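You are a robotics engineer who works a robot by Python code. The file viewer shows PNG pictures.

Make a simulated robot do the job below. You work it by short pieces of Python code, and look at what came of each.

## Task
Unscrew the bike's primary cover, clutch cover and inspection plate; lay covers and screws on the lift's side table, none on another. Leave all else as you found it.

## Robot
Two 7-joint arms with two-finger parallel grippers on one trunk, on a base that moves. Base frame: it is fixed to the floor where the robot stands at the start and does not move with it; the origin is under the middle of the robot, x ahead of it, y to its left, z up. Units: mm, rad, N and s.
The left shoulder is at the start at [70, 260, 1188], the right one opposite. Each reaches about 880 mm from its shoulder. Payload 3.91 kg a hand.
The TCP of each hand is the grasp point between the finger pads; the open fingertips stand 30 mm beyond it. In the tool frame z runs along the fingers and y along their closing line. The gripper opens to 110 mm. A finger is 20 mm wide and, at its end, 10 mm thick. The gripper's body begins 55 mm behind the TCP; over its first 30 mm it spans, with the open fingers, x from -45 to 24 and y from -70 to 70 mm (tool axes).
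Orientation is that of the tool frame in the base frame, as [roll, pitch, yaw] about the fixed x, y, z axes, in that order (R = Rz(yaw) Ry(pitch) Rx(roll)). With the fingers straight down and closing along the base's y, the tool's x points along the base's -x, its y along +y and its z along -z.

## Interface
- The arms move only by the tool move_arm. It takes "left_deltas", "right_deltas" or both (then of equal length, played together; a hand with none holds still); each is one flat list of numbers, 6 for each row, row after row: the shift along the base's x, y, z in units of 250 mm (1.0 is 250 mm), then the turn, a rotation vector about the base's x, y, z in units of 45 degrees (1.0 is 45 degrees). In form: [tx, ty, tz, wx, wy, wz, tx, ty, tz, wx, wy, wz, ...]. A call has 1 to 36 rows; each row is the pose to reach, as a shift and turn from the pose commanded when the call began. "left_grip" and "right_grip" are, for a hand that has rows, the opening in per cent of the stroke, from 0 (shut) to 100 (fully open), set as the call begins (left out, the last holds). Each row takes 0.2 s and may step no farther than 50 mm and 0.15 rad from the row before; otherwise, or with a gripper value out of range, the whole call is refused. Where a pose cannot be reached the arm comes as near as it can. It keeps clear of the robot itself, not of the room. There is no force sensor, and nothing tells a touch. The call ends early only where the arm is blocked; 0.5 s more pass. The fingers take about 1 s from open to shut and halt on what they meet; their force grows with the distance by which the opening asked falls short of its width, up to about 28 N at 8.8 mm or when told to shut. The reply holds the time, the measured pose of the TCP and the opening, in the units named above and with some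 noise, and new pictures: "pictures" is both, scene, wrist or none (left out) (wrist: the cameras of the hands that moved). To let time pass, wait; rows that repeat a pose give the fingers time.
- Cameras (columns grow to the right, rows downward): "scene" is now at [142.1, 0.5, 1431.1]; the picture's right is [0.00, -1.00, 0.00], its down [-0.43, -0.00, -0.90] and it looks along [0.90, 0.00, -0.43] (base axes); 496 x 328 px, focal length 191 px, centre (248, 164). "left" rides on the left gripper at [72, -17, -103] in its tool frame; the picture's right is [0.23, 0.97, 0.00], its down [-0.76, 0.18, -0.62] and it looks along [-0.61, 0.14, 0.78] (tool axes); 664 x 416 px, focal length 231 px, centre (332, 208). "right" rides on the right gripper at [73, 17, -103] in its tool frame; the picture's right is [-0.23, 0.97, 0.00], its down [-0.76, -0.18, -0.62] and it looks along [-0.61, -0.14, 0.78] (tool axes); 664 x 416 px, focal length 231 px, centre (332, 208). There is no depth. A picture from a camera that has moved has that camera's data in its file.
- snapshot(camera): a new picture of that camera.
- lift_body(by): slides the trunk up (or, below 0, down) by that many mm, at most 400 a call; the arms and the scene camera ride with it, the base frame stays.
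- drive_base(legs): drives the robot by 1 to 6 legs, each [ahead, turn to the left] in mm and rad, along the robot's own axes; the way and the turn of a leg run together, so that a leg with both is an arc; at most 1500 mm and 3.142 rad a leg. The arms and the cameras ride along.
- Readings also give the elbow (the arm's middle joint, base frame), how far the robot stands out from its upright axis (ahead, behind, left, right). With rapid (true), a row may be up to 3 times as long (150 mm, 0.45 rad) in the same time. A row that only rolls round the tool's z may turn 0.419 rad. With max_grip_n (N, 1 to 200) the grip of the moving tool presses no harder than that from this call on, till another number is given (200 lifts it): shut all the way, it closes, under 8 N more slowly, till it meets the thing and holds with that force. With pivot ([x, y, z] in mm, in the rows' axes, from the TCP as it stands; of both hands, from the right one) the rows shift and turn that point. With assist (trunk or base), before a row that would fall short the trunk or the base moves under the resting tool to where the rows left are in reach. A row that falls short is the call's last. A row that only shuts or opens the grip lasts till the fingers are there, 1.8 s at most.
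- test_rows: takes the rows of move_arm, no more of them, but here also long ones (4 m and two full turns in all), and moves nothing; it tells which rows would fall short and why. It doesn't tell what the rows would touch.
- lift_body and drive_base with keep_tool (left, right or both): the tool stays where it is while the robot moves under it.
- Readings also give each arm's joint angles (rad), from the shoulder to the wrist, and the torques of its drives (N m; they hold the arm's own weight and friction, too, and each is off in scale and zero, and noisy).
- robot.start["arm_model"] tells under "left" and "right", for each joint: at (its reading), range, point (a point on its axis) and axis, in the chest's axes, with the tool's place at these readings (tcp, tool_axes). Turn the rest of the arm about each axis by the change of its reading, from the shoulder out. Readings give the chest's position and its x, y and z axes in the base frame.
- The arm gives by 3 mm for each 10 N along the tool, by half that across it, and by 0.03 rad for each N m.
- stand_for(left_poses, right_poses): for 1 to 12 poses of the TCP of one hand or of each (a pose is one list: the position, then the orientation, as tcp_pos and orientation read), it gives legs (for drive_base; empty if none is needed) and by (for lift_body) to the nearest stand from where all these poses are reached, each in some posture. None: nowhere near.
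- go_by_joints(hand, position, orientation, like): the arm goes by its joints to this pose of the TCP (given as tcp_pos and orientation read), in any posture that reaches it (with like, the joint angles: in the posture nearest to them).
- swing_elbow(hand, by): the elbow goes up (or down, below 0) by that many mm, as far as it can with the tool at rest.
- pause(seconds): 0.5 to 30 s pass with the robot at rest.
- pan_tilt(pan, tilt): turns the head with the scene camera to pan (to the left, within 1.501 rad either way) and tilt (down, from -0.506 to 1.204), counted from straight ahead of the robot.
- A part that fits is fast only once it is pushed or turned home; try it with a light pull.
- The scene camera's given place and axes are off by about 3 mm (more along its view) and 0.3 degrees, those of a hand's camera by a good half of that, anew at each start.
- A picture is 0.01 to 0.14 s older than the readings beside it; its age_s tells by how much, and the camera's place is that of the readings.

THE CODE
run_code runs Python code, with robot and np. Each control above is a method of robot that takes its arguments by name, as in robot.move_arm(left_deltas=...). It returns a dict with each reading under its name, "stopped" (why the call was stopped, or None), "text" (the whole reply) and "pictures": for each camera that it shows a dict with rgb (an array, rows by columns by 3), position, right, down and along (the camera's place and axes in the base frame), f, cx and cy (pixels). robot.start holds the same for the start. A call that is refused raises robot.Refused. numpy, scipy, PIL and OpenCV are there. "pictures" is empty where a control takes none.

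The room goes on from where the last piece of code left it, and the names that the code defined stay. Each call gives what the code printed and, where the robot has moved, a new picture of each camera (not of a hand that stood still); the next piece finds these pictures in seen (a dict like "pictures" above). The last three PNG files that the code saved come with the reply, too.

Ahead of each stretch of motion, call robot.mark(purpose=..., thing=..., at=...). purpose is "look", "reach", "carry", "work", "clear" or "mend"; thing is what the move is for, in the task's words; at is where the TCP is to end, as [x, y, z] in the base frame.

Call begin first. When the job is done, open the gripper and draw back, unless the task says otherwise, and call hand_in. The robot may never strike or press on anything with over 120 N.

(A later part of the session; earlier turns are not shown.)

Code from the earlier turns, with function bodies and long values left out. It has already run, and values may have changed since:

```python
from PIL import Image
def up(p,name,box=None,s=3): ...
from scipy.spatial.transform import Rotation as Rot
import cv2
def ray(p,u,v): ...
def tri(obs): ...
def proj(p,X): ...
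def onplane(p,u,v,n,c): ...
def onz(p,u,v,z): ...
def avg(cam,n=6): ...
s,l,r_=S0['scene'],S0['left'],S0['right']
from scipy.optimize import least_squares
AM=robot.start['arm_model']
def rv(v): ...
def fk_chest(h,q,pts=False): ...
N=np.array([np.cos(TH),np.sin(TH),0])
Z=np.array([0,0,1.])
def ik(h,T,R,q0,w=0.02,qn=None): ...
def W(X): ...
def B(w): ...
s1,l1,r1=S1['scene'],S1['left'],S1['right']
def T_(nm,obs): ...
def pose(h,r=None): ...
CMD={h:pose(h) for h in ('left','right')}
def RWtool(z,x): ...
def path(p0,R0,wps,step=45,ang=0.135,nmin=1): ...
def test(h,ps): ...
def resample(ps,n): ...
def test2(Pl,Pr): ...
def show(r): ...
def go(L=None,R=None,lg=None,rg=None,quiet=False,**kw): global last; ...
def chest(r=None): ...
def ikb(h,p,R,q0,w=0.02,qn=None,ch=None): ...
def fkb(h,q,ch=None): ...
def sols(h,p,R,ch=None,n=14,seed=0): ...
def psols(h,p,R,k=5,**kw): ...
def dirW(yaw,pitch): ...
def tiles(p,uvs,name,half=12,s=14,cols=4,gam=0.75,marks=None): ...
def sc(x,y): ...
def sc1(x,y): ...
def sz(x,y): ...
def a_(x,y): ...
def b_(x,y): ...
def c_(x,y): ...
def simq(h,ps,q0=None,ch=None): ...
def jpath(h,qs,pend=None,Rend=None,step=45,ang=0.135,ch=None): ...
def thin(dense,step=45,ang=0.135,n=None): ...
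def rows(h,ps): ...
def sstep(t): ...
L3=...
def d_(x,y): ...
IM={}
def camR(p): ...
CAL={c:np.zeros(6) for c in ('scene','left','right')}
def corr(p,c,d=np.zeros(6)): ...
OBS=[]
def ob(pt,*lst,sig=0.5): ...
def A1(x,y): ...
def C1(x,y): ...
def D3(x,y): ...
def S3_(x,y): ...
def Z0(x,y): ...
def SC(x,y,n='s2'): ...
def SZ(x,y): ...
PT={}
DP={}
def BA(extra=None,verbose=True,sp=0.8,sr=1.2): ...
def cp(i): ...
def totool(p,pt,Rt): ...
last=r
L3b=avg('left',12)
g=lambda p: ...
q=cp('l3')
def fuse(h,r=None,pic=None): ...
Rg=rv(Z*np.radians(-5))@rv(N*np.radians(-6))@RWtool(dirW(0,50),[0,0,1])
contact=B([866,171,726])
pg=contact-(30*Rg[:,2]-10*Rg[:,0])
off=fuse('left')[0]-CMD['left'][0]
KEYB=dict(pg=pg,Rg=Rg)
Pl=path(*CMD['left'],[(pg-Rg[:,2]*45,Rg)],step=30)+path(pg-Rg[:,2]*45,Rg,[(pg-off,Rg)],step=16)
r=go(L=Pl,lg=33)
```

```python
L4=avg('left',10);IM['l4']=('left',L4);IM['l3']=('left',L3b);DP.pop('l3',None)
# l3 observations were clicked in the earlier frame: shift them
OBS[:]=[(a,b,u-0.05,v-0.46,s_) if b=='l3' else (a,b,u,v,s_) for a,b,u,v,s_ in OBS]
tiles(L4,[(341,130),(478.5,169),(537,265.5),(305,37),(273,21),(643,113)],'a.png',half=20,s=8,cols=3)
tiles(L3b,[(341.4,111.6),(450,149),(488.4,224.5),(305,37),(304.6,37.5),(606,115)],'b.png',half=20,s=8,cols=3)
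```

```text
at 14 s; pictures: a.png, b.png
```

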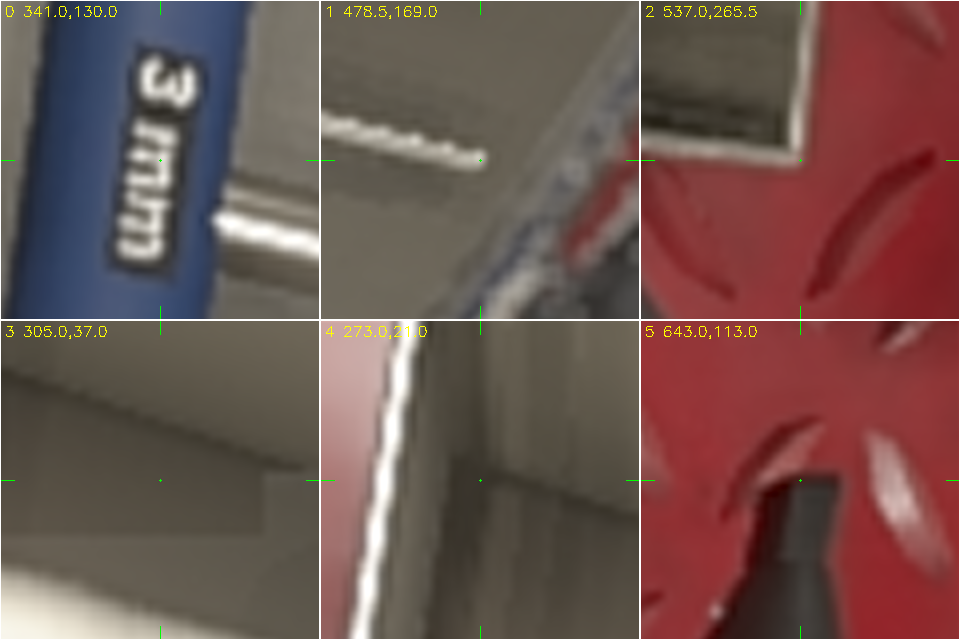

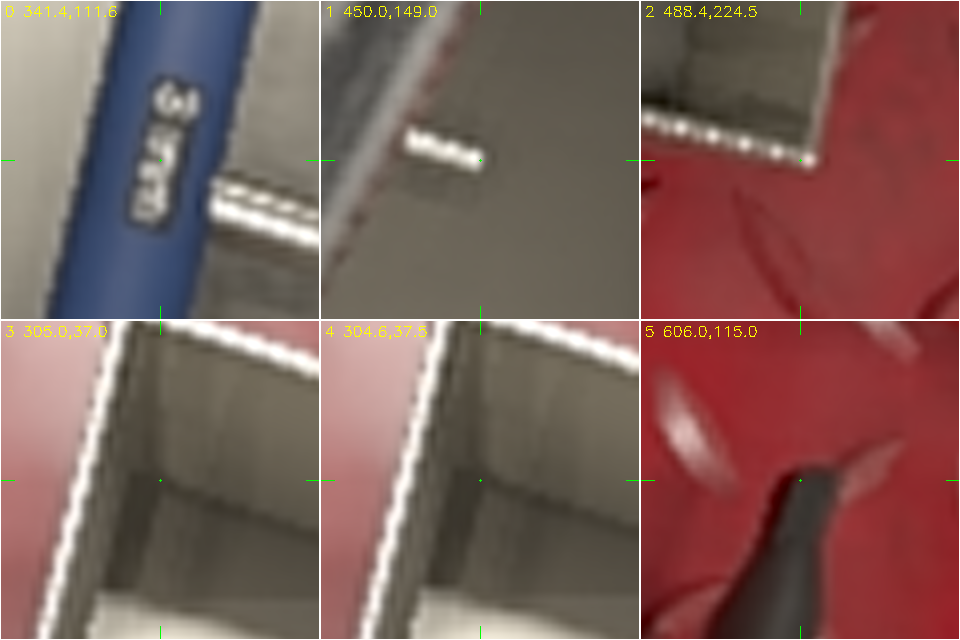

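```python
OBS[:]=[o for o in OBS if not (o[1]=='l3' and o[0] in('klabel','NR'))]
ob('klabel',('l4',340.1,130.3),('l3',341.6,110.7),sig=0.3)
ob('ktip',('l4',479.2,169.0),sig=0.4)
ob('NR',('l4',536.5,265.0),('l3',489.4,224.5),sig=0.3)
ob('trayfloor',('l4',273,18.8),('l3',304.8,36.8),sig=0.8)
rim=lambda P:[(P[k][2]-P['NL'][2])/0.3 for k in ('NR','FR','FL')]
BA(rim)
print(W(fuse('left')[0]))
```

```text
scene [ 0.48 -1.62 -1.65  3.8  -0.85  1.28] +- [2.3 2.5 2.8 3.1 2.7 2.8]
left [-0.68 -0.12  1.64  1.95 -2.95  1.5 ] +- [1.  1.2 1.6 2.3 2.2 2.1]
right [-0.22  0.63  2.35 -1.08 -4.2   2.68] +- [1.5 1.5 2.4 2.4 2.5 2.5]
C1 [ 921.7 -292.4  976.4] +- [3.  3.1 1.6] res [0.6 0.8 0.8]
C2 [ 920.9 -407.7  976.2] +- [2.5 3.7 1.7] res [0.1 0.7 0.2]
FL [969.6 218.6 745.6] +- [1.5 0.9 1.9] res [0.3 0.6 0.4 0.3 0.2]
FR [958.2   2.5 745.5] +- [1.5 1.1 1.9] res [0.2 0.4 0.3 0.9 0.2 0.4]
I2 [ 976.7 -140.8  994.4] +- [4.9 1.9 1.4] res [0.1 0.1 0.3]
I3 [ 978.   -82.3 1013.3] +- [4.8 1.3 1.3] res [0.2 0.2 0.5]
I4 [ 975.6 -140.7 1032. ] +- [4.4 1.8 1.3] res [0.  0.1 0.3]
NL [832.7 225.1 745.6] +- [1.1 0.9 1.9] res [0.1 0.9 0.3 0.3 0.6 0.5 0.2]
NR [822.2   8.6 745.6] +- [1.1 1.1 1.9] res [1.5 0.2 0.7 0.5 0.2 1.2 0.2 0.1]
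cc [ 919.8 -348.7 1009.1] +- [2.1 2.8 1.3] res [0.1 0.4 0.1]
foot [817.7 109.  783.8] +- [1.5 2.1 4.3] res [0.1 0.7 0.3]
klabel [897.9 168.7 742.7] +- [1.9 0.9 3.9] res [0.2 0.1 0.2]
ktip [892.4  49.7 728.1] +- [1.4 1.8 2.5] res [0.5 0.4 0.3 0.1]
lab1 [763.  142.8 703.7] +- [2.  1.3 3.7] res [0.2 0.5 0.4 0.4 0.3 0.1]
lab2 [761.6 -17.4 707.2] +- [2.2 1.2 4.1] res [0.3 0.1 0.  0.6 0.6]
tablec [ 752.1 -379.2  727.6] +- [2.9 3.5 5.1] res [0.2 0.1 0.9 1.  0.5]
trayfloor [988.1 216.9 698.7] +- [23.3  2.9 30.1] res [0.3 0.5]
[854.62258346 174.1647576  755.32757334]
at 14 s; pictures: none, as the robot has not moved
```

```python
KEYB['cmd']=CMD['left']
r=go(L=[CMD['left']],lg=0)
if 10<r['left_gripper_width']<19:
    p0,R0=CMD['left']
    robot.mark(purpose='carry',thing='blue 3 mm T-key',at=(p0+B([0,95,45])).tolist())
    r=go(L=path(p0,R0,[(p0+B([0,3,20]),R0),(p0+B([0,12,38]),R0),(p0+B([0,95,45]),R0)],step=30))
L5=avg('left',10)
up(L5,'a.png',None,2)
```

```text
TEXT: ["left joints allow a turn about the tool's z of: [2.443, -5.585]"]
t=15.2 stopped=None
 left W=[854.3 173.7 755.1] err=[ 0.8  0.2 -0.5] rot=[ 0.002 -0.002  0.002] grip=15.5 q=[ 1.18  0.59 -1.77  1.61 -0.47 -0.75 -1.02]
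 right W=[ 602.9 -142.3 1253. ] err=[ 1.3  0.4 -1.4] rot=[0. 0. 0.] grip=109.9 q=[ 2.66  0.35 -1.83  2.   -1.22  0.97 -3.01]
TEXT: ["left joints allow a turn about the tool's z of: [2.269, -6.109]"]
t=16.8 stopped=None
 left W=[853.6 269.7 800.6] err=[0.2 1.1 0. ] rot=[0.005 0.001 0.002] grip=15.5 q=[ 1.25  0.82 -1.75  1.71 -0.49 -0.62 -1.09]
 right W=[ 603.2 -142.6 1252.9] err=[ 1.6  0.1 -1.5] rot=[-0.     0.002  0.   ] grip=109.9 q=[ 2.65  0.35 -1.83  2.01 -1.21  0.96 -3.  ]
at 17 s; pictures: scene, left, a.png
```

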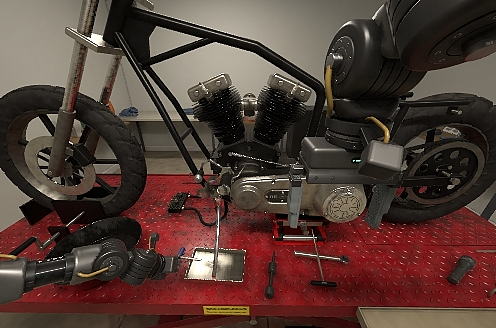

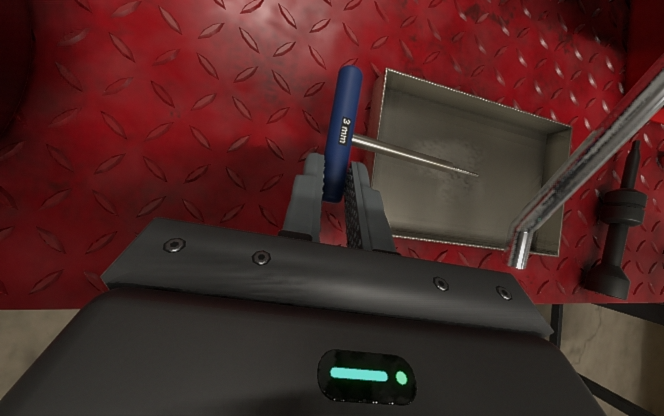

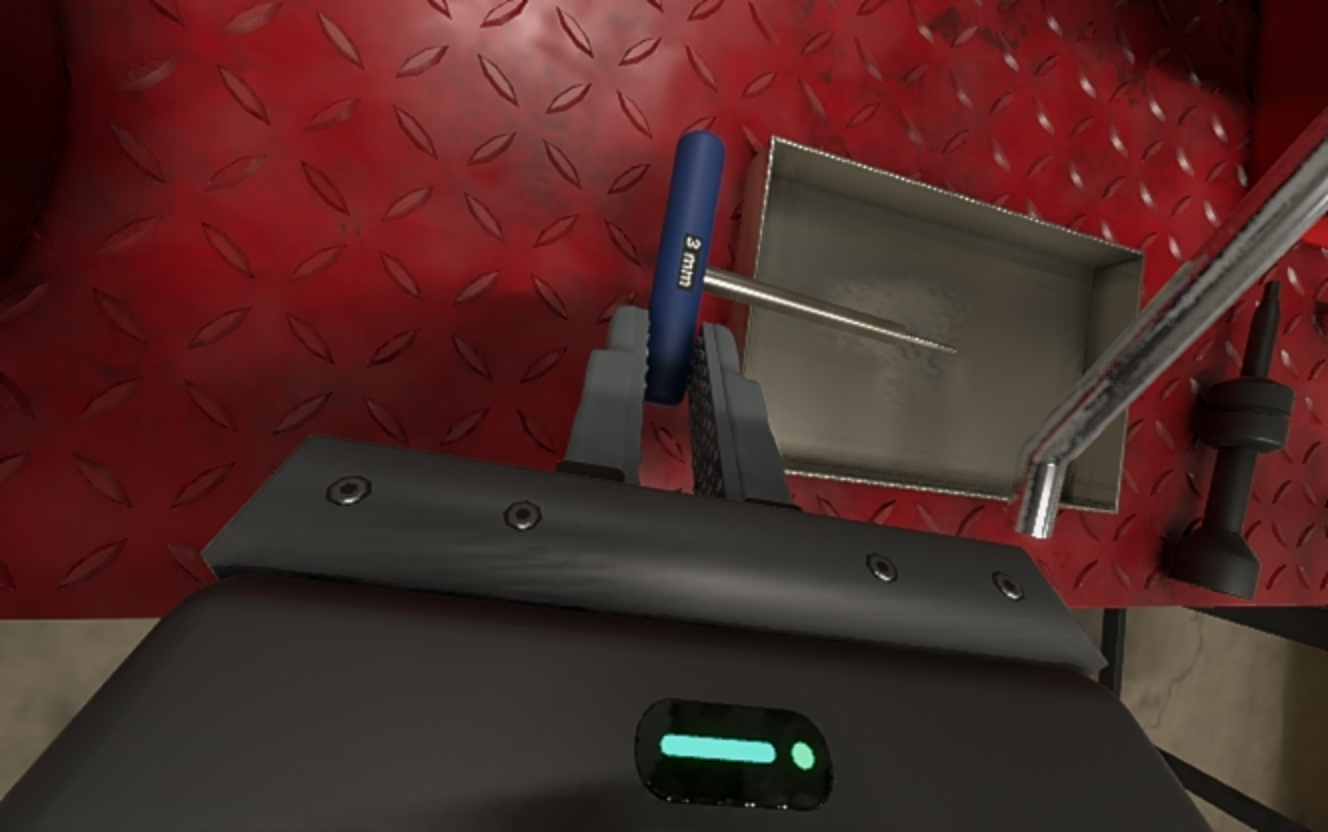

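```python
IM['l5']=('left',L5)
ob('NR',('l5',1117/2,511/2));ob('FR',('l5',1143/2,253/2));ob('FL',('l5',773/2,138/2));ob('foot',('l5',1035/2,530/2),sig=1.5)
BA(rim,verbose=False)
# nominal camera in tool frames
def nomcam(h):
    sgn=1 if h=='left' else -1
    P=[];Rs=[]
    for p,r in CAMS[h]:
        pt,Rt=fuse(h,r);q=totool(p,pt,Rt);P.append(q['position']);Rs.append(camR(q))
    return np.mean(P,0),Rot.from_matrix(Rs).mean().as_matrix(),np.std(P,0)
CAMS={'left':[(l,robot.start),(L5,last)],'right':[(r_,robot.start),(robot.snapshot(camera='right')['pictures']['right'],last)]}
for h in CAMS: print(h,nomcam(h))
def toolcam(h):
    p,R,_=nomcam(h);q=dict(position=p,right=R[:,0],down=R[:,1],along=R[:,2],f=231.4,cx=332.,cy=208.)
    return corr(q,CAL[h])
TL=toolcam('left')
e1=onplane(TL,701/2,131/2,[0,1,0],0);e0=onplane(TL,664/2,404/2,[0,1,0],0);print('on y=0',e0,e1)
pgt,Rgt=B([854.3,173.8,755.2]),Rg
for nm,w in (('near',[854,169.5,733.5]),('mid',[899,168.5,733.5]),('far',[944,167,733.5]),('tip',[892.4,49.7,727.5])):
    t=Rgt.T@(B(w)-pgt);print(nm,t.round(1),proj(TL,t).round(1))
print('seen: ends',(664/2,404/2),(701/2,131/2),'junction',(705/2,278/2),'tip',(957/2,351/2))
```

```text
left (array([  72.95352201,  -16.69448956, -104.28760199]), array([[ 0.22586923, -0.76219485, -0.60666474],
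       [ 0.97415591,  0.17555134,  0.14213372],
       [-0.00183278, -0.62308967,  0.78214826]]), array([1.86363668, 1.7059042 , 1.17493345]))
right (array([  72.56133511,   16.24322689, -103.77266241]), array([[-2.27177969e-01, -7.61693028e-01, -6.06806313e-01],
       [ 9.73853151e-01, -1.77979342e-01, -1.41185672e-01],
       [-4.58845846e-04, -6.23014514e-01,  7.82210141e-01]]), array([0.28245195, 0.3361744 , 0.09433383]))
on y=0 [-3.00012043  0.         -0.84858595] [53.35889599  0.         79.58431336]
near [-14.1   2.   16.9] [331.2 199.4]
mid [20.5 -0.9 45.6] [338.7 130.3]
far [55.1 -3.3 74.3] [346.9  62.3]
tip [ 11.6 116.8  62.1] [478.9 166.3]
seen: ends (332.0, 202.0) (350.5, 65.5) junction (352.5, 139.0) tip (478.5, 175.5)
at 17 s; pictures: none, as the robot has not moved
```

```python
def unit(v): v=np.array(v,float);return v/np.linalg.norm(v)
kc=np.array([19.5,0,45.]);kb=unit([0.77,0,0.64]);ks=unit([-0.08,0.99,0.10]);ks=unit(ks-kb*(ks@kb))
KL=np.stack([kb,np.cross(ks,kb),ks],1)  # key frame (x bar, z shaft) in left tool
def marg(h,q):
    lo,hi=np.array(AM[h]['range']).T;return np.min(np.minimum(q-lo,hi-q))
qL0=np.array(last['left_joint angles']);qRn=np.array([0.4,0.35,-0.6,1.9,0.3,-0.6,1.0])
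res=[]
for cpos in ([760,-70,1000],[760,-40,920],[720,-40,950]):
 for yaw in (10,30,50):
  for pit in (0,25):
   sd=dirW(yaw,pit)
   for rot in range(0,360,45):
    K=RWtool(sd,[0,0,1])@rv(Z*np.radians(rot));c=B(cpos)
    Rl=K@KL.T;pl=c-Rl@kc
    if W(Rl[:,2])[1]>0.2: continue
    ql,e,er=ikb('left',pl,Rl,qL0,w=0.01)
    if e>1 or er>0.01:
        q0=qL0.copy();q0[6]=1.8;ql,e,er=ikb('left',pl,Rl,q0,w=0.01)
        if e>1 or er>0.01: continue
    qr,e,er=ikb('right',c-12*K[:,2],K,qRn,w=0.01)
    if e>1 or er>0.01:
        qr,e,er=ikb('right',c-12*K[:,2],K@rv(Z*np.pi),qRn,w=0.01)
        if e>1 or er>0.01: continue
    res.append((np.abs(ql-qL0).sum(),marg('left',ql),marg('right',qr),cpos,yaw,pit,rot,ql.round(2),qr.round(2),W(Rl[:,2]).round(2)))
res.sort(key=lambda t:t[0]-4*min(t[1],t[2],0.5))
for t in res[:14]: print(round(t[0],2),round(t[1],2),round(t[2],2),*t[3:])
```

```text
4.3 0.57 0.4 [760, -40, 920] 10 0 180 [ 1.29  0.51 -1.35  1.94 -0.83 -0.23  1.51] [ 0.07  0.   -0.9   1.99  0.8  -0.38 -0.29] [ 0.23 -0.73 -0.64]
4.59 0.42 0.46 [760, -40, 920] 30 0 180 [ 1.33  0.45 -1.43  2.09 -0.89 -0.64  1.93] [ 0.2   0.3  -0.9   2.06  0.39 -0.47  0.18] [ 0.47 -0.61 -0.64]
4.78 0.52 0.46 [760, -40, 920] 30 0 135 [ 0.57  0.6  -1.24  1.99  0.24 -0.14  0.78] [ 0.25  0.34 -0.98  2.05  0.47 -0.47 -0.58] [ 0.58 -0.81  0.09]
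4.79 0.73 0.44 [760, -40, 920] 10 0 135 [ 0.66  0.61 -1.09  1.79 -0.16  0.28  0.94] [ 0.12  0.04 -0.97  1.99  0.88 -0.4  -1.05] [ 0.27 -0.96  0.09]
4.98 0.44 0.52 [760, -40, 920] 50 0 135 [ 0.35  0.39 -1.2   2.07  0.6  -0.39  0.33] [ 0.43  0.56 -1.    1.99  0.07 -0.25 -0.15] [ 0.82 -0.56  0.09]
4.57 0.4 0.32 [720, -40, 950] 10 0 180 [ 1.43  0.54 -1.47  2.12 -0.78 -0.28  1.7 ] [-0.05 -0.08 -0.87  2.16  0.77 -0.4  -0.49] [ 0.23 -0.73 -0.64]
4.73 0.53 0.34 [720, -40, 950] 10 0 135 [ 0.74  0.7  -1.27  1.98 -0.    0.15  1.  ] [-0.03 -0.06 -0.9   2.16  0.82 -0.41 -1.27] [ 0.27 -0.96  0.09]
4.97 0.43 0.4 [760, -40, 920] 50 25 180 [ 1.26  0.49 -1.36  2.08 -0.87 -0.63  2.39] [ 0.69  0.56 -0.96  2.11 -0.55 -0.72  1.17] [ 0.47 -0.63 -0.62]
4.68 0.34 0.29 [720, -40, 950] 30 0 135 [ 0.61  0.65 -1.36  2.17  0.36 -0.27  0.73] [ 0.11  0.27 -0.88  2.22  0.43 -0.57 -0.75] [ 0.58 -0.81  0.09]
4.86 0.6 0.33 [760, -40, 920] 30 25 180 [ 1.22  0.52 -1.27  1.9  -0.86 -0.21  1.99] [ 0.45  0.36 -0.93  2.18  0.06 -1.16  0.6 ] [ 0.22 -0.75 -0.62]
4.89 0.51 0.33 [760, -40, 920] 30 25 135 [ 0.77  0.63 -1.52  2.01  0.44 -0.23  1.29] [ 0.58  0.43 -1.11  2.18  0.15 -1.16 -0.08] [ 0.61 -0.8   0.04]
4.71 0.58 0.28 [760, -70, 1000] 10 0 135 [ 0.83  0.6  -1.16  1.93 -0.13  0.09  1.09] [ 0.08 -0.09 -0.77  2.23  0.77 -0.62 -1.3 ] [ 0.27 -0.96  0.09]
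4.58 0.38 0.25 [760, -70, 1000] 30 0 135 [ 0.73  0.55 -1.26  2.13  0.22 -0.39  0.86] [ 0.27  0.35 -0.79  2.27  0.3  -0.72 -0.54] [ 0.58 -0.81  0.09]
4.89 0.31 0.33 [760, -70, 1000] 50 0 135 [ 0.44  0.26 -1.17  2.21  0.64 -0.65  0.19] [ 0.5   0.64 -0.87  2.18 -0.09 -0.4   0.04] [ 0.82 -0.56  0.09]
at 17 s; pictures: none, as the robot has not moved
```

```python
K=RWtool(dirW(18,0),[0,0,1])@rv(Z*np.radians(170));c=B([760,-40,930])
Rl=K@KL.T;pl=c-Rl@kc
ql,e,er=ikb('left',pl,Rl,[1.2,0.5,-1.35,1.95,-0.7,-0.3,1.5],w=0.01);print(ql.round(2),e)
preR=c-75*K[:,2]
for Rr in (K,K@rv(Z*np.pi)):
    psols('right',preR,Rr,k=3)
qr,e,er=ikb('right',preR,K,[0.1,0.2,-0.9,2.1,0.6,-0.4,-0.3],w=0.01);print(qr.round(2),e)
Pr=jpath('right',[last['right_joint angles'],qr],preR,K)
for p,R in Pr[::3]: print(W(p).round(),W(R[:,2]).round(2),W(R[:,0]).round(2))
print(len(Pr),test('right',Pr[:36]))
Pl=jpath('left',[last['left_joint angles'],ql],pl,Rl)
for p,R in Pl[::3]: print(W(p).round(),W(R[:,2]).round(2),'tip',W(p+R@(kc+120*ks)).round())
print(len(Pl),test('left',Pl))
```

```text
[ 1.16  0.59 -1.32  2.05 -0.63 -0.39  1.48] 0.0007043377761850555
   right 0.3 [ 0.12  0.25 -1.15  2.22  0.96 -0.45 -0.42] [ 367. -345.  822.]
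   right 0.29 [ 0.06  0.22 -1.06  2.22  0.86 -0.45 -0.43] [ 346. -335.  817.]
   right 0.29 [ 0.02  0.19 -1.    2.22  0.79 -0.44 -0.43] [ 331. -326.  815.]
   right 0.25 [-0.29 -0.15 -0.48  2.23  0.14 -0.43  2.65] [ 229. -212.  826.]
   right 0.19 [-0.32 -0.22 -0.4   2.23  0.03 -0.42  2.64] [ 220. -188.  834.]
[-0.04  0.15 -0.92  2.22  0.7  -0.44 -0.44] 0.0013681670801943791
[ 608. -114. 1221.] [-0.06  0.07 -1.  ] [-1.   -0.    0.06]
[ 588.  -23. 1142.] [-0.3   0.34 -0.89] [-0.94  0.05  0.33]
[ 552.   43. 1117.] [-0.48  0.55 -0.68] [-0.78  0.08  0.62]
[ 525.   86. 1123.] [-0.58  0.71 -0.4 ] [-0.51  0.07  0.86]
[ 517.  113. 1143.] [-0.57  0.82 -0.1 ] [-0.16  0.01  0.99]
[ 526.  124. 1165.] [-0.46  0.87  0.17] [ 0.21 -0.08  0.97]
[ 552.  123. 1179.] [-0.28  0.88  0.39] [ 0.55 -0.18  0.81]
[ 588.  110. 1180.] [-0.04  0.85  0.53] [ 0.8  -0.29  0.52]
[ 628.   88. 1163.] [0.22 0.78 0.59] [ 0.92 -0.37  0.15]
[ 664.   58. 1127.] [0.48 0.68 0.55] [ 0.88 -0.41 -0.25]
[ 690.   21. 1074.] [0.7  0.57 0.43] [ 0.69 -0.39 -0.6 ]
[ 700.  -20. 1006.] [0.86 0.44 0.24] [ 0.4  -0.31 -0.86]
[689. -63. 930.] [0.95 0.31 0.  ] [ 0.05 -0.17 -0.98]
37 every row is in reach
[852. 250. 807.] [ 0.63 -0.18 -0.76] tip [893. 125. 795.]
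[844. 197. 827.] [ 0.61 -0.3  -0.74] tip [911.  85. 850.]
[832. 146. 851.] [ 0.58 -0.41 -0.71] tip [923.  60. 894.]
[817. 100. 877.] [ 0.54 -0.52 -0.66] tip [928.  45. 924.]
[797.  57. 906.] [ 0.49 -0.62 -0.62] tip [923.  34. 937.]
[774.  19. 937.] [ 0.43 -0.71 -0.56] tip [906.  19. 937.]
[748. -13. 969.] [ 0.36 -0.79 -0.5 ] tip [874.  -3. 930.]
19 every row is in reach
at 17 s; pictures: scene
```

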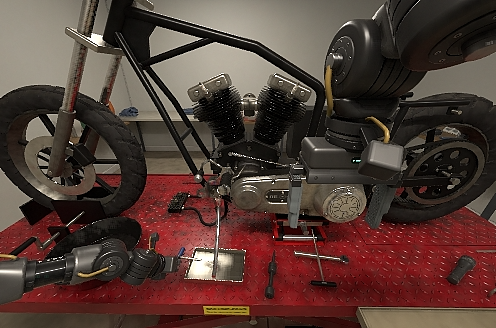

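```python
def segdist(P,a,b):
    a,b=np.array(a,float),np.array(b,float);t=np.clip((P-a)@(b-a)/((b-a)@(b-a)),0,1);return np.linalg.norm(P-a-t[:,None]*(b-a),axis=1)
CAPS=[((817,109,784),(846,107,785),8),((846,107,785),(956,107,886),9),((956,107,886),(1010,108,932),9),((1010,108,932),(1020,111,1007),16),((890,66,1092),(1020,80,1050),30),((980,177,1075),(1070,177,1075),16)]
def handpts(op=30):
    P=[[x,y,z] for x in (-45,-10,24) for y in (-57,-28,0,28,57) for z in (-55,-85,-115)]
    P+=[[x,s_*(op/2+d),z] for x in (-10,10) for s_ in (-1,1) for d,z in ((0,30),(10,30),(17,-5),(20,-50))]
    P+=[[72+a,s_*17+b,-103+c_] for a in (-20,22) for b in (-20,20) for c_ in (-25,15) for s_ in (-1,1)]
    return np.array(P,float)
def clear(ps,pts):
    o=[]
    for p,R in ps:
        P=W(p+pts@R.T);o.append(min(np.min(segdist(P,a,b))-rr for a,b,rr in CAPS))
    return np.round(o)
keypts=np.array([kc+ks*t for t in range(0,121,15)]+[kc+kb*t for t in (-46,-23,23,46)])
p0=CMD['left'][0];n=len(Pl)+2
Pl=thin([CMD['left']]+Pl,n=n);Pl2=[]
for i,(p,R) in enumerate(Pl):
    t=(i+1)/n
    Pl2.append((p0+(pl-p0)*sstep(t)+np.sin(np.pi*t**0.6)*(-65*N+35*Z),R))
print(clear(Pl2,np.vstack([handpts(),keypts])),test('left',Pl2))
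def eul(R): return Rot.from_matrix(R).as_euler('xyz').tolist()
robot.mark(purpose='reach',thing='bar of the blue T-key (handover)',at=preR.tolist())
try:
    r=robot.go_by_joints(hand='right',position=preR.tolist(),orientation=eul(K),like=qr.tolist());last=r
    CMD['right']=(preR,K);show(r);print(r['text'])
except robot.Refused as e: print('refused',e)
```

```text
[ 26.  32.  43.  54.  67.  78.  87.  84.  75.  70.  71.  75.  85.  89.
  92.  96. 103. 108. 102.  95.  89.] every row is in reach
refused it found no way there; nothing moved
at 17 s; pictures: scene
```

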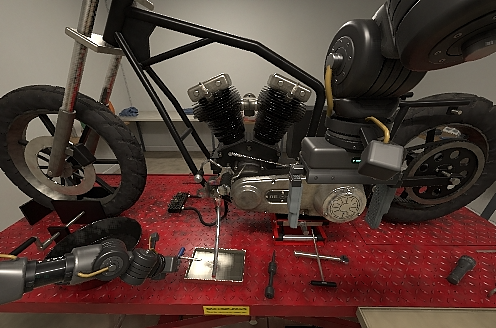

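```python
def rollpath(p0,R0,p1,R1,turns=0,n=200,bow=None,ease=True):
    """straight path; direction slerped, roll about tool z chosen with extra whole turns"""
    z0,z1=R0[:,2],R1[:,2];ax=np.cross(z0,z1);a=np.arctan2(np.linalg.norm(ax),z0@z1)
    ax=ax/np.linalg.norm(ax) if a>1e-6 else np.zeros(3)
    Rm=rv(ax*a)@R0;D=Rm.T@R1;roll=np.arctan2(D[1,0],D[0,0])+2*np.pi*turns
    out=[]
    for t in np.linspace(0,1,n):
        e=sstep(t) if ease else t
        p=p0+(p1-p0)*e+(np.sin(np.pi*t)*bow if bow is not None else 0)
        out.append((p,rv(ax*a*t)@R0@rv(Z*roll*t)))
    return out,roll
for turns in (1,):
    D,roll=rollpath(*CMD['right'],preR,K,turns=turns,bow=B([40,-40,0]));print(roll)
    Pr=thin(D,ang=0.145);print(len(Pr),test('right',thin(D,ang=0.2)))
    o=simq('right',Pr);print([x[0].round(2).tolist() for x in o[::9]],o[-1][0].round(2),max(x[1] for x in o))
D2,roll=rollpath(*CMD['right'],preR,K@rv(Z*np.pi),turns=0,bow=B([40,-40,0]));print(roll)
if roll<0: D2,roll=rollpath(*CMD['right'],preR,K@rv(Z*np.pi),turns=1,bow=B([40,-40,0]))
print(roll,test('right',thin(D2,ang=0.2)))
```

```text
5.798356384185924
42 right hand would fall short: row 15, 16, 17, 18, 19, 20, 21, 22, 23, 24, 25, 26, 27, 28, 29, 30, 31 (row 15: joint 3, 4 at its end (1 is at the shoulder); short by 12.0 mm and 0.157 rad; another posture of the arm reaches the last pose; with assist the robot looks for a place from which the rows are in reach)
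[[2.65, 0.37, -1.81, 2.04, -1.21, 0.93, -2.84], [2.55, 0.49, -1.75, 2.29, -1.16, 0.46, -1.43], [2.77, 0.08, -2.57, 2.51, -0.36, -0.36, -0.09], [2.25, -0.32, -2.57, 2.51, -1.04, -1.13, 1.95], [1.57, 0.14, -2.33, 2.33, -0.5, -1.92, 1.86]] [ 1.63 -0.09 -2.57  2.24 -0.31 -2.01  2.66] 26.85050352419351
2.656763730596131
2.656763730596131 right hand would fall short: row 8, 9, 10, 11, 12, 13, 14, 15, 16 (row 8: joint 3, 4 at its end (1 is at the shoulder); short by 24.0 mm and 0.157 rad; another posture of the arm reaches the last pose; with assist the robot looks for a place from which the rows are in reach)
at 17 s; pictures: scene
```

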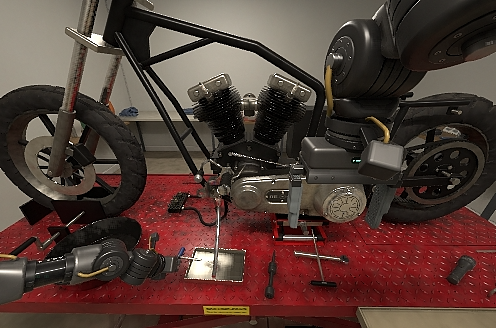

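```python
from scipy.optimize import minimize
def bez(q0,qa,qb,q1,n): 
    t=np.linspace(0,1,n)[:,None];return (1-t)**3*q0+3*(1-t)**2*t*qa+3*(1-t)*t*t*qb+t**3*q1
def optpath(h,q0,q1,pen=None,n=14):
    lo,hi=np.array(AM[h]['range']).T;q0=np.array(q0,float);q1=np.array(q1,float);ch=chest()
    def f(x):
        Q=bez(q0,x[:7],x[7:],q1,n);F=[fkb(h,q,ch) for q in Q];res=[]
        for a,b in zip(F[:-1],F[1:]):
            res+=list((b[0]-a[0])/45)+list(Rot.from_matrix(b[1]@a[1].T).as_rotvec()/0.135*0.6)+list((b[1][:,2]-a[1][:,2])/0.135)
        res+=list((np.diff(Q,axis=0)/0.2).ravel())
        m=np.minimum(Q-lo,hi-Q)[2:-2];res+=list(np.maximum(0,0.15-m).ravel()*30)
        if pen: res+=[pen(*a) for a in F]
        return np.array(res)
    S=least_squares(f,np.r_[q0+(q1-q0)/3,q0+(q1-q0)*2/3],max_nfev=40)
    return bez(q0,S.x[:7],S.x[7:],q1,9)
Q=optpath('right',last['right_joint angles'],qr)
Pr=jpath('right',list(Q),preR,K,ang=0.14)
for p,R in Pr[::3]: print(W(p).round(),W(R[:,2]).round(2),W(R[:,0]).round(2))
print(len(Pr),test('right',Pr[:36]))
o=simq('right',Pr);print([x[0].round(2).tolist() for x in o[::9]],o[-1][0].round(2),max(x[1] for x in o))
```

```text
[ 619. -140. 1237.] [-0.    0.08 -1.  ] [-0.99  0.1   0.01]
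[ 660. -135. 1191.] [-0.    0.31 -0.95] [-0.9   0.41  0.14]
[ 690. -117. 1145.] [ 0.01  0.52 -0.86] [-0.71  0.61  0.36]
[ 711. -100. 1106.] [ 0.05  0.69 -0.72] [-0.43  0.67  0.61]
[ 727.  -88. 1073.] [ 0.12  0.81 -0.58] [-0.1   0.59  0.8 ]
[ 736.  -75. 1044.] [ 0.21  0.88 -0.43] [0.23 0.38 0.9 ]
[ 741.  -66. 1020.] [ 0.31  0.9  -0.29] [0.51 0.1  0.85]
[742. -63. 996.] [ 0.43  0.88 -0.19] [ 0.71 -0.21  0.67]
[735. -54. 979.] [ 0.53  0.84 -0.09] [ 0.8  -0.47  0.37]
[729. -55. 961.] [ 0.64  0.77 -0.03] [ 0.77 -0.64  0.01]
[718. -49. 952.] [0.73 0.68 0.02] [ 0.64 -0.68 -0.37]
[707. -52. 941.] [0.83 0.56 0.04] [ 0.42 -0.58 -0.69]
[697. -54. 939.] [0.91 0.42 0.04] [ 0.2  -0.35 -0.91]
39 every row is in reach
[[2.57, 0.4, -1.81, 2.03, -1.16, 0.89, -2.85], [1.96, 0.71, -1.75, 2.09, -0.7, 0.3, -1.95], [1.38, 0.8, -1.68, 2.13, -0.13, -0.15, -1.31], [0.83, 0.7, -1.57, 2.16, 0.47, -0.43, -0.82], [0.36, 0.38, -1.4, 2.2, 1.05, -0.48, -0.47]] [ 0.26  0.29 -1.35  2.21  1.17 -0.47 -0.4 ] 0.0011301795015486234
at 17 s; pictures: scene
```

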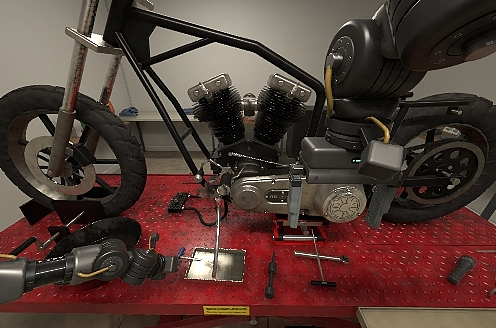

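```python
Pr=jpath('right',list(Q),preR,K,ang=0.157,step=48)
print(len(Pr))
robot.mark(purpose='reach',thing='bar of the blue T-key (handover)',at=preR.tolist())
r=go(R=Pr,rg=42,rapid=True)
tt=test('left',Pl2);print(tt)
if not r['stopped'] and tt.startswith('every') and np.linalg.norm(pose('right')[0]-preR)<6:
    robot.mark(purpose='carry',thing='blue T-key to the right hand',at=pl.tolist())
    r=go(L=Pl2)
H1={c:avg(c,10) for c in ('left','right','scene')}
up(H1['right'],'a.png',None,2);up(H1['left'],'b.png',None,2)
```

```text
35
TEXT: ["right joints allow a turn about the tool's z of: [3.316, -2.618]"]
t=24.4 stopped=None
 left W=[853.6 270.  800.3] err=[ 0.2  1.4 -0.3] rot=[0.005 0.001 0.002] grip=15.5 q=[ 1.25  0.82 -1.75  1.71 -0.5  -0.62 -1.08]
 right W=[691.7 -64.  930.4] err=[ 3.  -0.9  0.4] rot=[-0.001 -0.001  0.001] grip=46.0 q=[ 0.26  0.29 -1.34  2.22  1.16 -0.48 -0.41]
every row is in reach
TEXT: ["left joints allow a turn about the tool's z of: [4.538, -1.571]"]
t=29.2 stopped=None
 left W=[747.6 -12.  969.6] err=[-0.6  1.   0.3] rot=[-0.005 -0.005 -0.001] grip=15.5 q=[ 1.23  0.61 -1.41  2.06 -0.56 -0.38  1.5 ]
 right W=[691.6 -63.5 930.3] err=[ 2.9 -0.3  0.3] rot=[-0.    -0.001 -0.003] grip=46.0 q=[ 0.26  0.29 -1.34  2.22  1.16 -0.48 -0.41]
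at 29 s; pictures: scene, right, left, a.png, b.png
```

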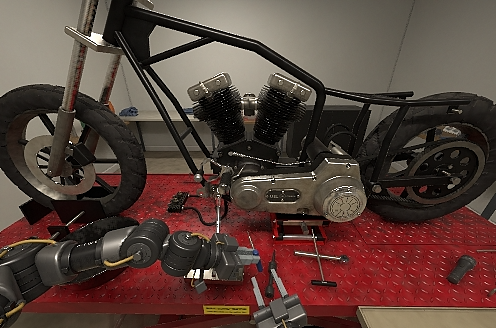

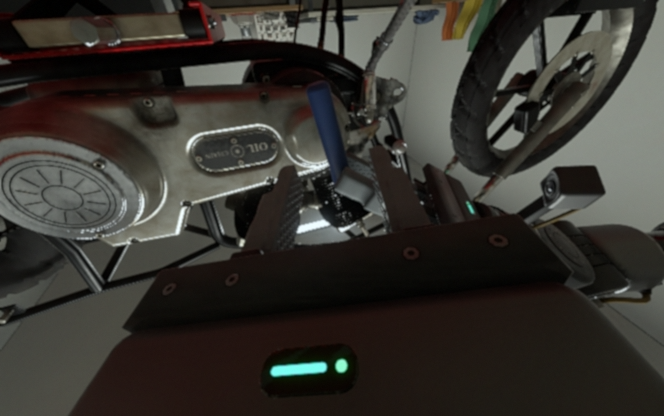

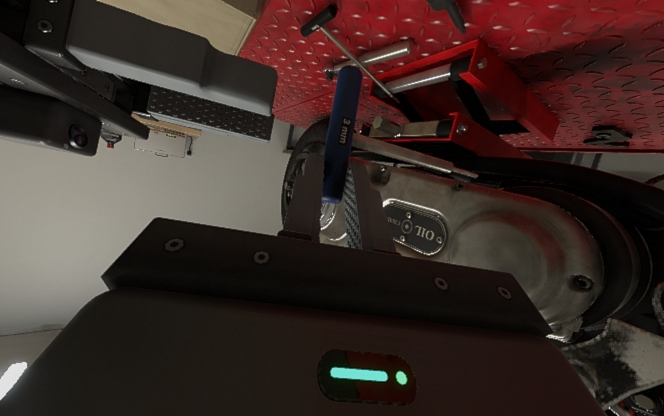

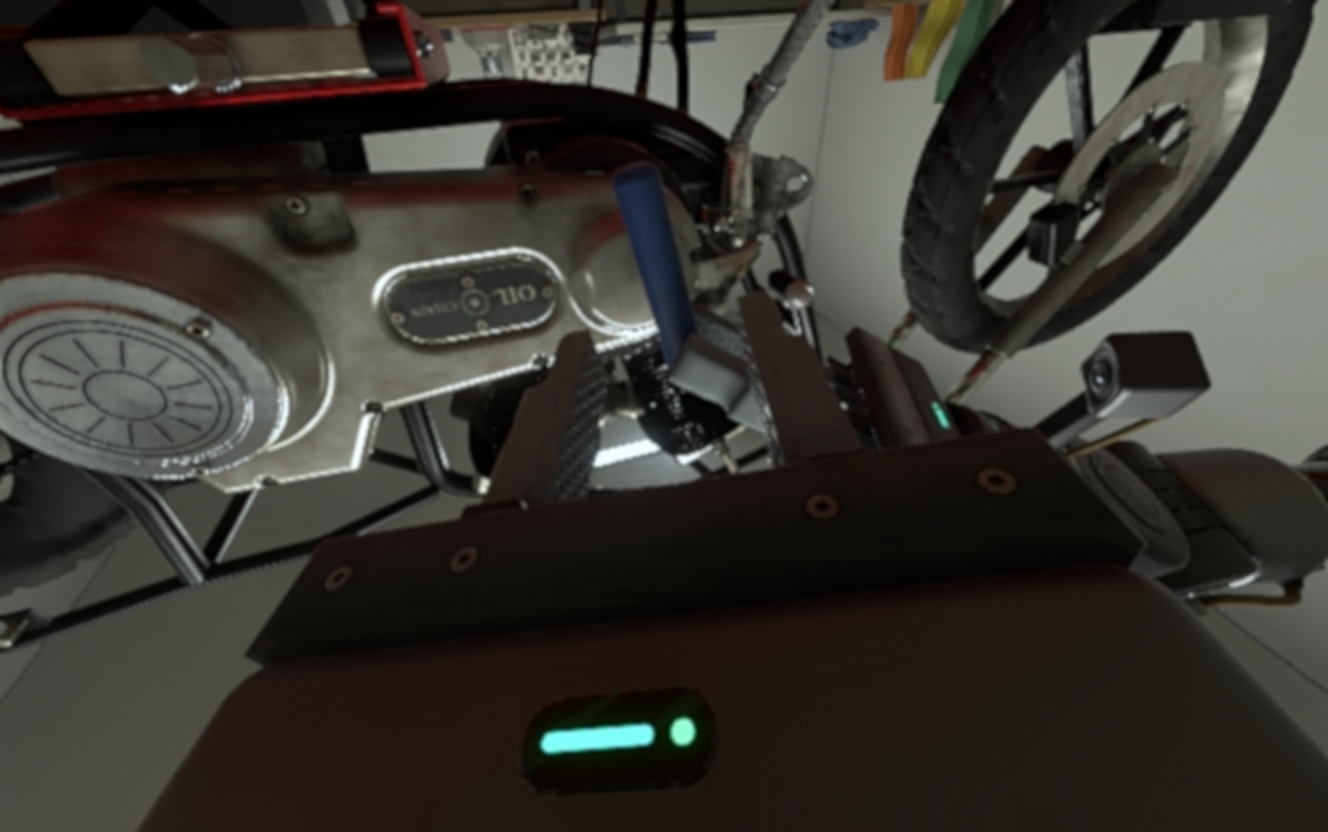

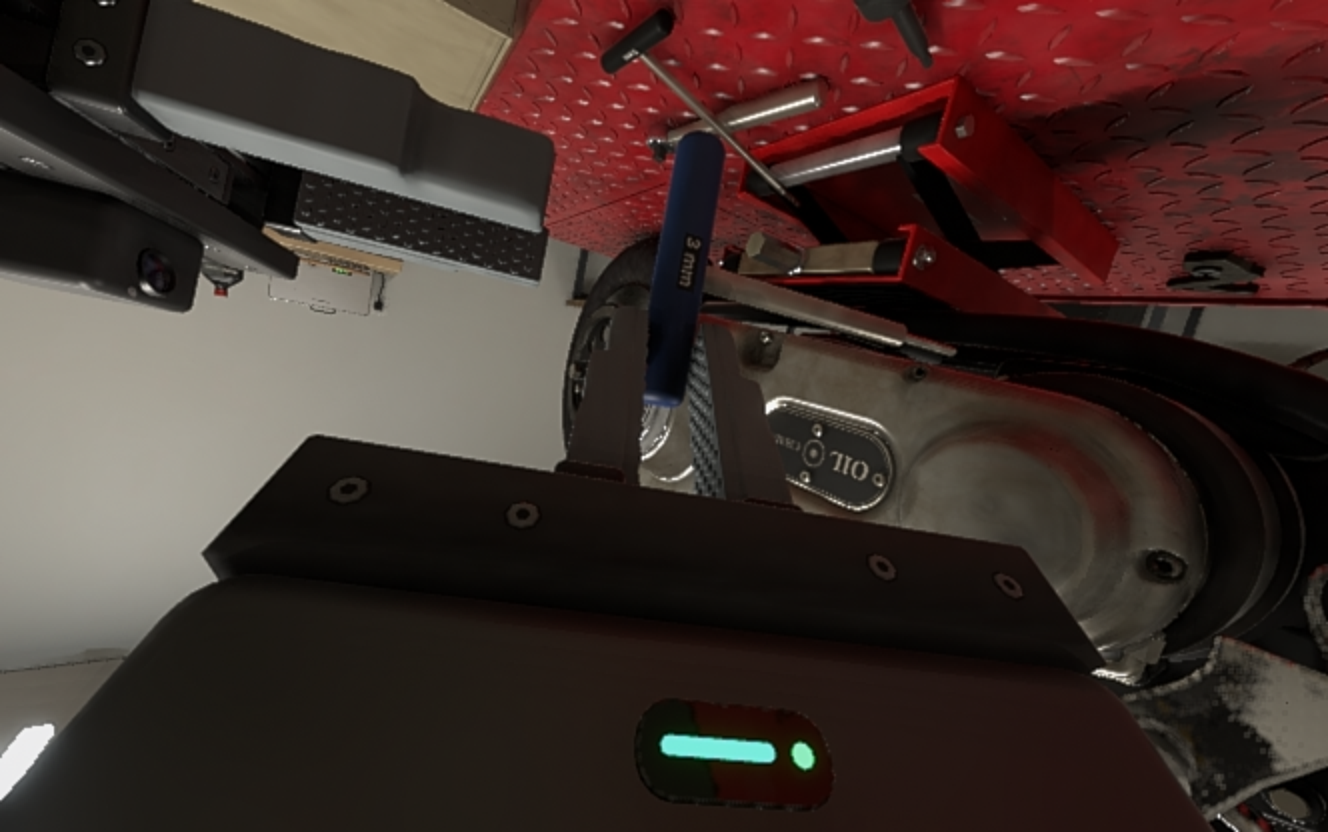

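```python
IM['l6']=('left',H1['left']);IM['r6']=('right',H1['right']);IM['s6']=('scene',H1['scene'])
for h in ('left','right'): CAMS[h].append((H1[h],last))
def zoom(p,name,box,s,gam=0.7,pts=None):
    img=np.asarray(p['rgb'],np.float32)[box[1]:box[3],box[0]:box[2]]
    t=cv2.resize(img,None,fx=s,fy=s,interpolation=cv2.INTER_CUBIC);t=(255*(np.clip(t,0,255)/255)**gam).astype(np.uint8).copy()
    for u,v in (pts if pts is not None else []):
        c=(int(round((u-box[0])*s)),int(round((v-box[1])*s)));cv2.drawMarker(t,c,(0,255,0),cv2.MARKER_CROSS,9,1)
    Image.fromarray(t).save(name)
pL,RL=fuse('left')
kp=np.array([pL+RL@x for x in (kc,kc+45*kb,kc-45*kb,kc+120*ks)])
zoom(H1['left'],'a.png',(300,55,500,215),7,pts=proj(cp('l6'),kp))
zoom(H1['right'],'b.png',(280,70,400,220),7,pts=proj(cp('r6'),kp))
zoom(H1['scene'],'c.png',(220,140,380,280),8,pts=proj(cp('s6'),kp))
```

```text
at 29 s; pictures: a.png, b.png, c.png
```

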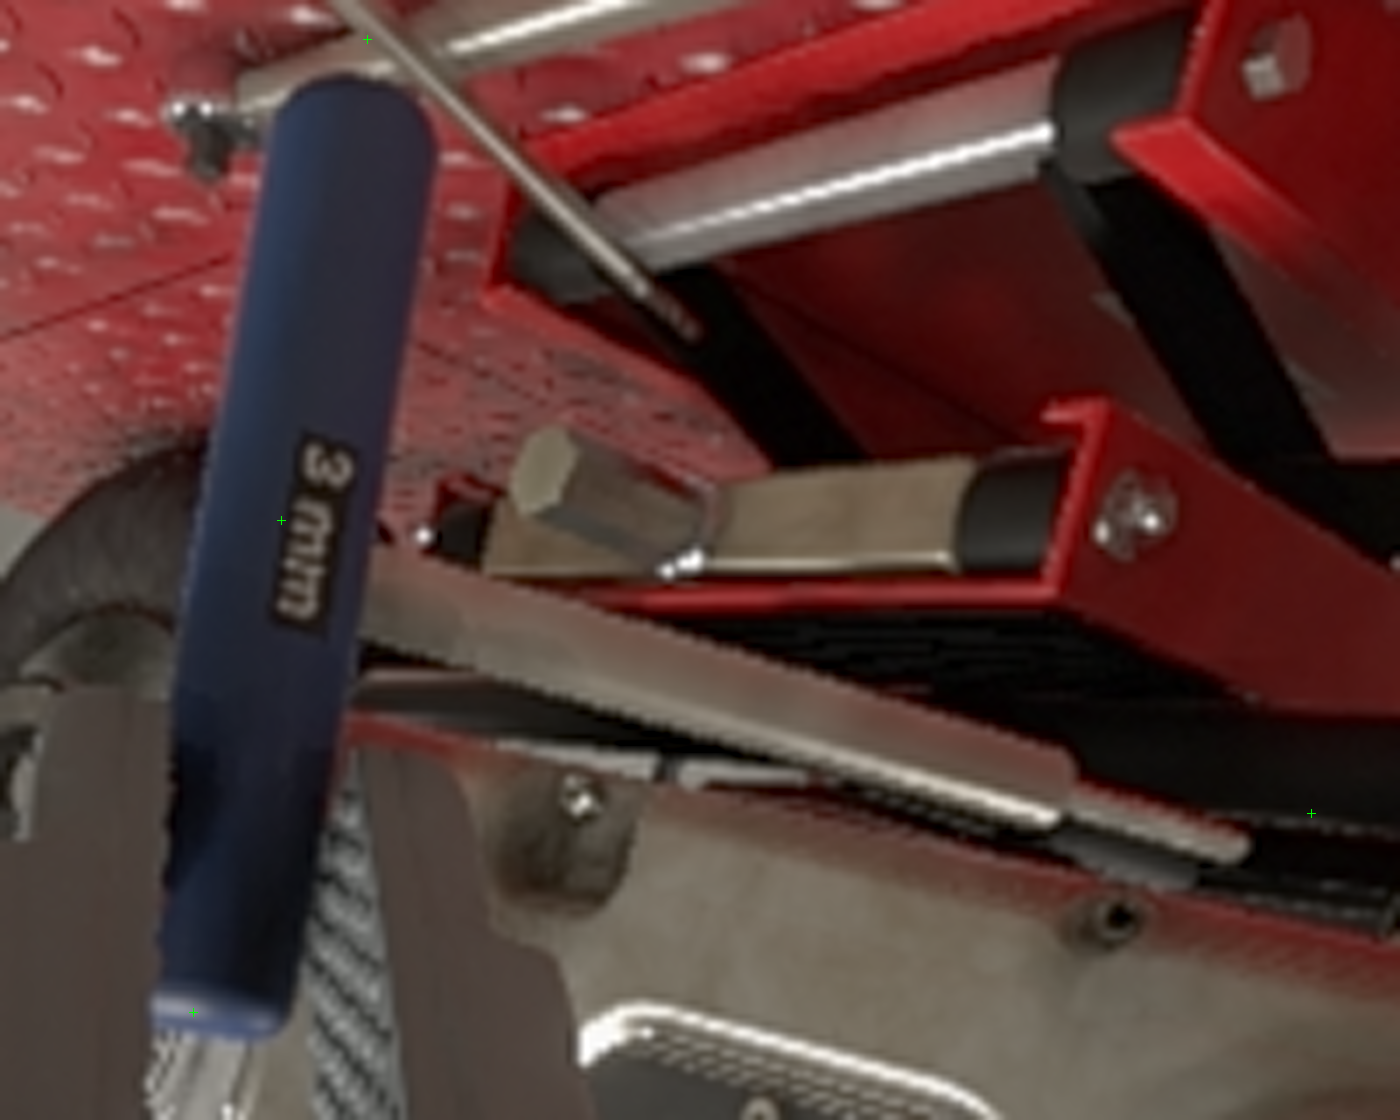

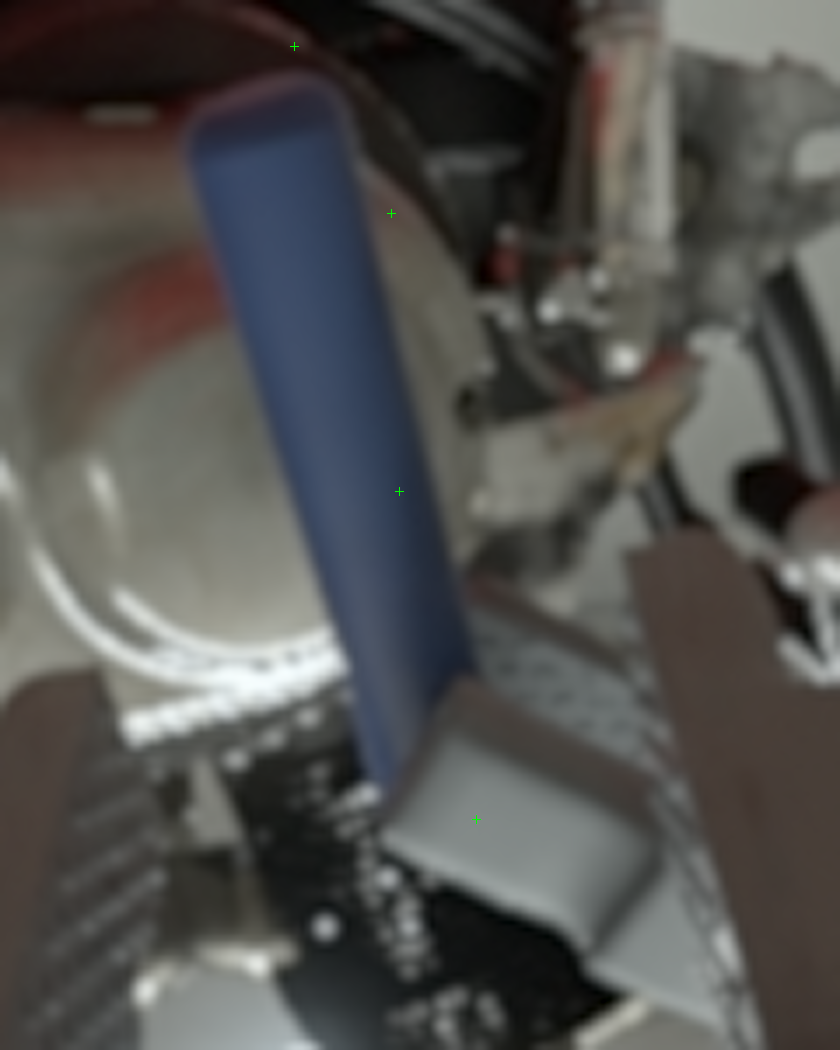

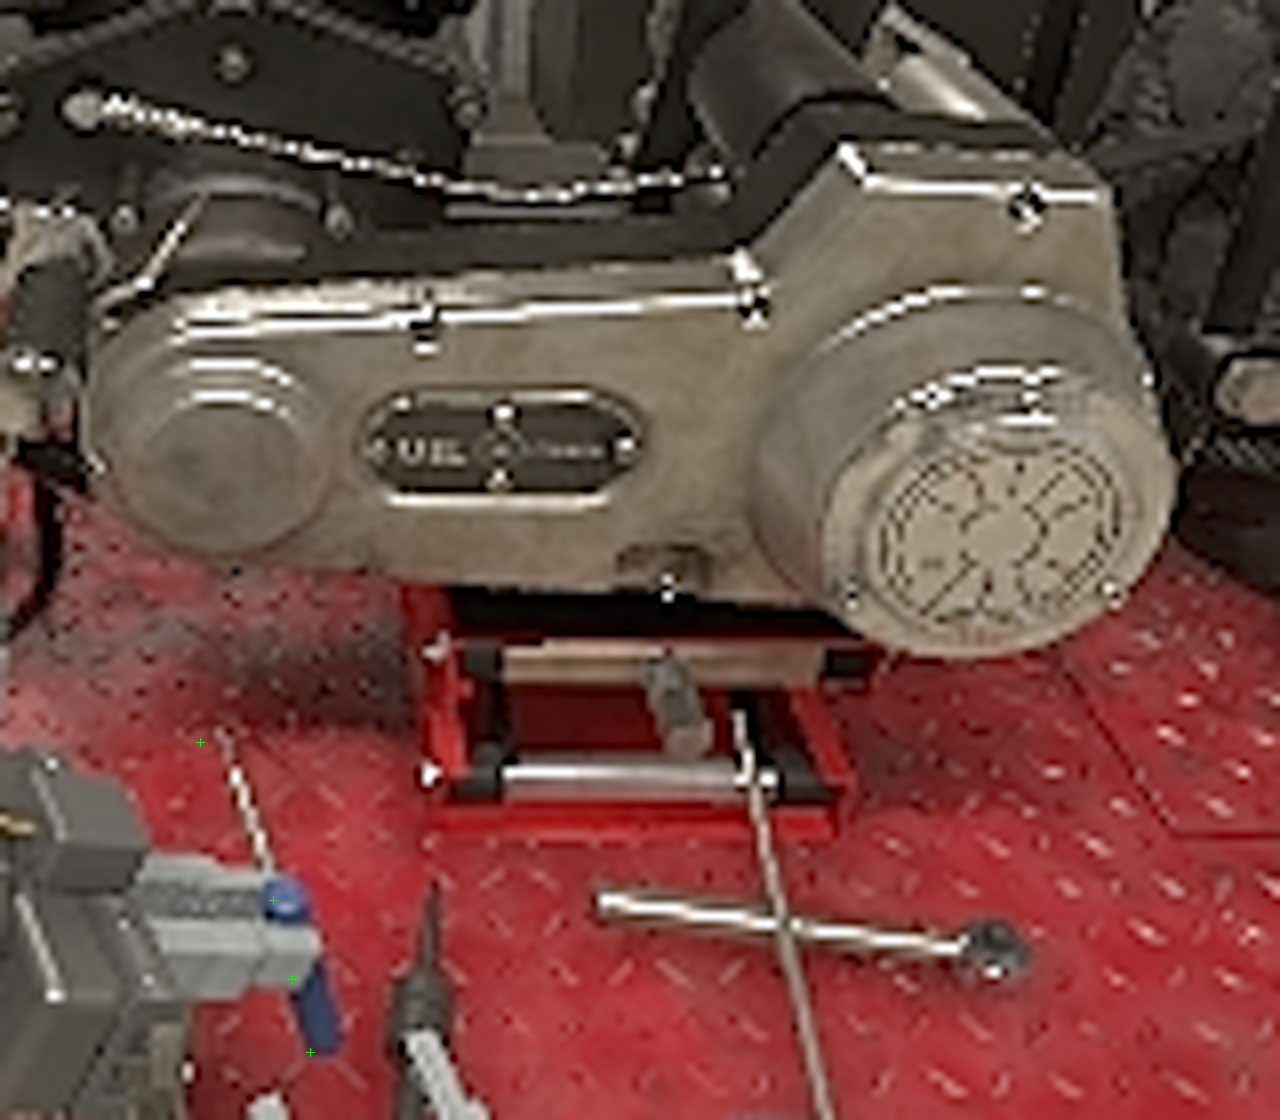

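```python
def sub(x,y,box,s): return (box[0]+x/s,box[1]+y/s)
r6=[(x/2,y/2) for x,y in ((200,327),(199,471),(296,206),(528,194),(694,256),(540,360),(372,408),(268,483),(397,318),(468,282),(548,292),(482,326))]
tiles(H1['right'],r6,'a.png',half=10,s=16)
l6=[(383,168.8),(460,186),(582.5,283),(409,215),(439.5,239.8),(402.6,238.6)]
tiles(H1['left'],l6,'b.png',half=10,s=16,cols=3)
```

```text
at 29 s; pictures: a.png, b.png
```

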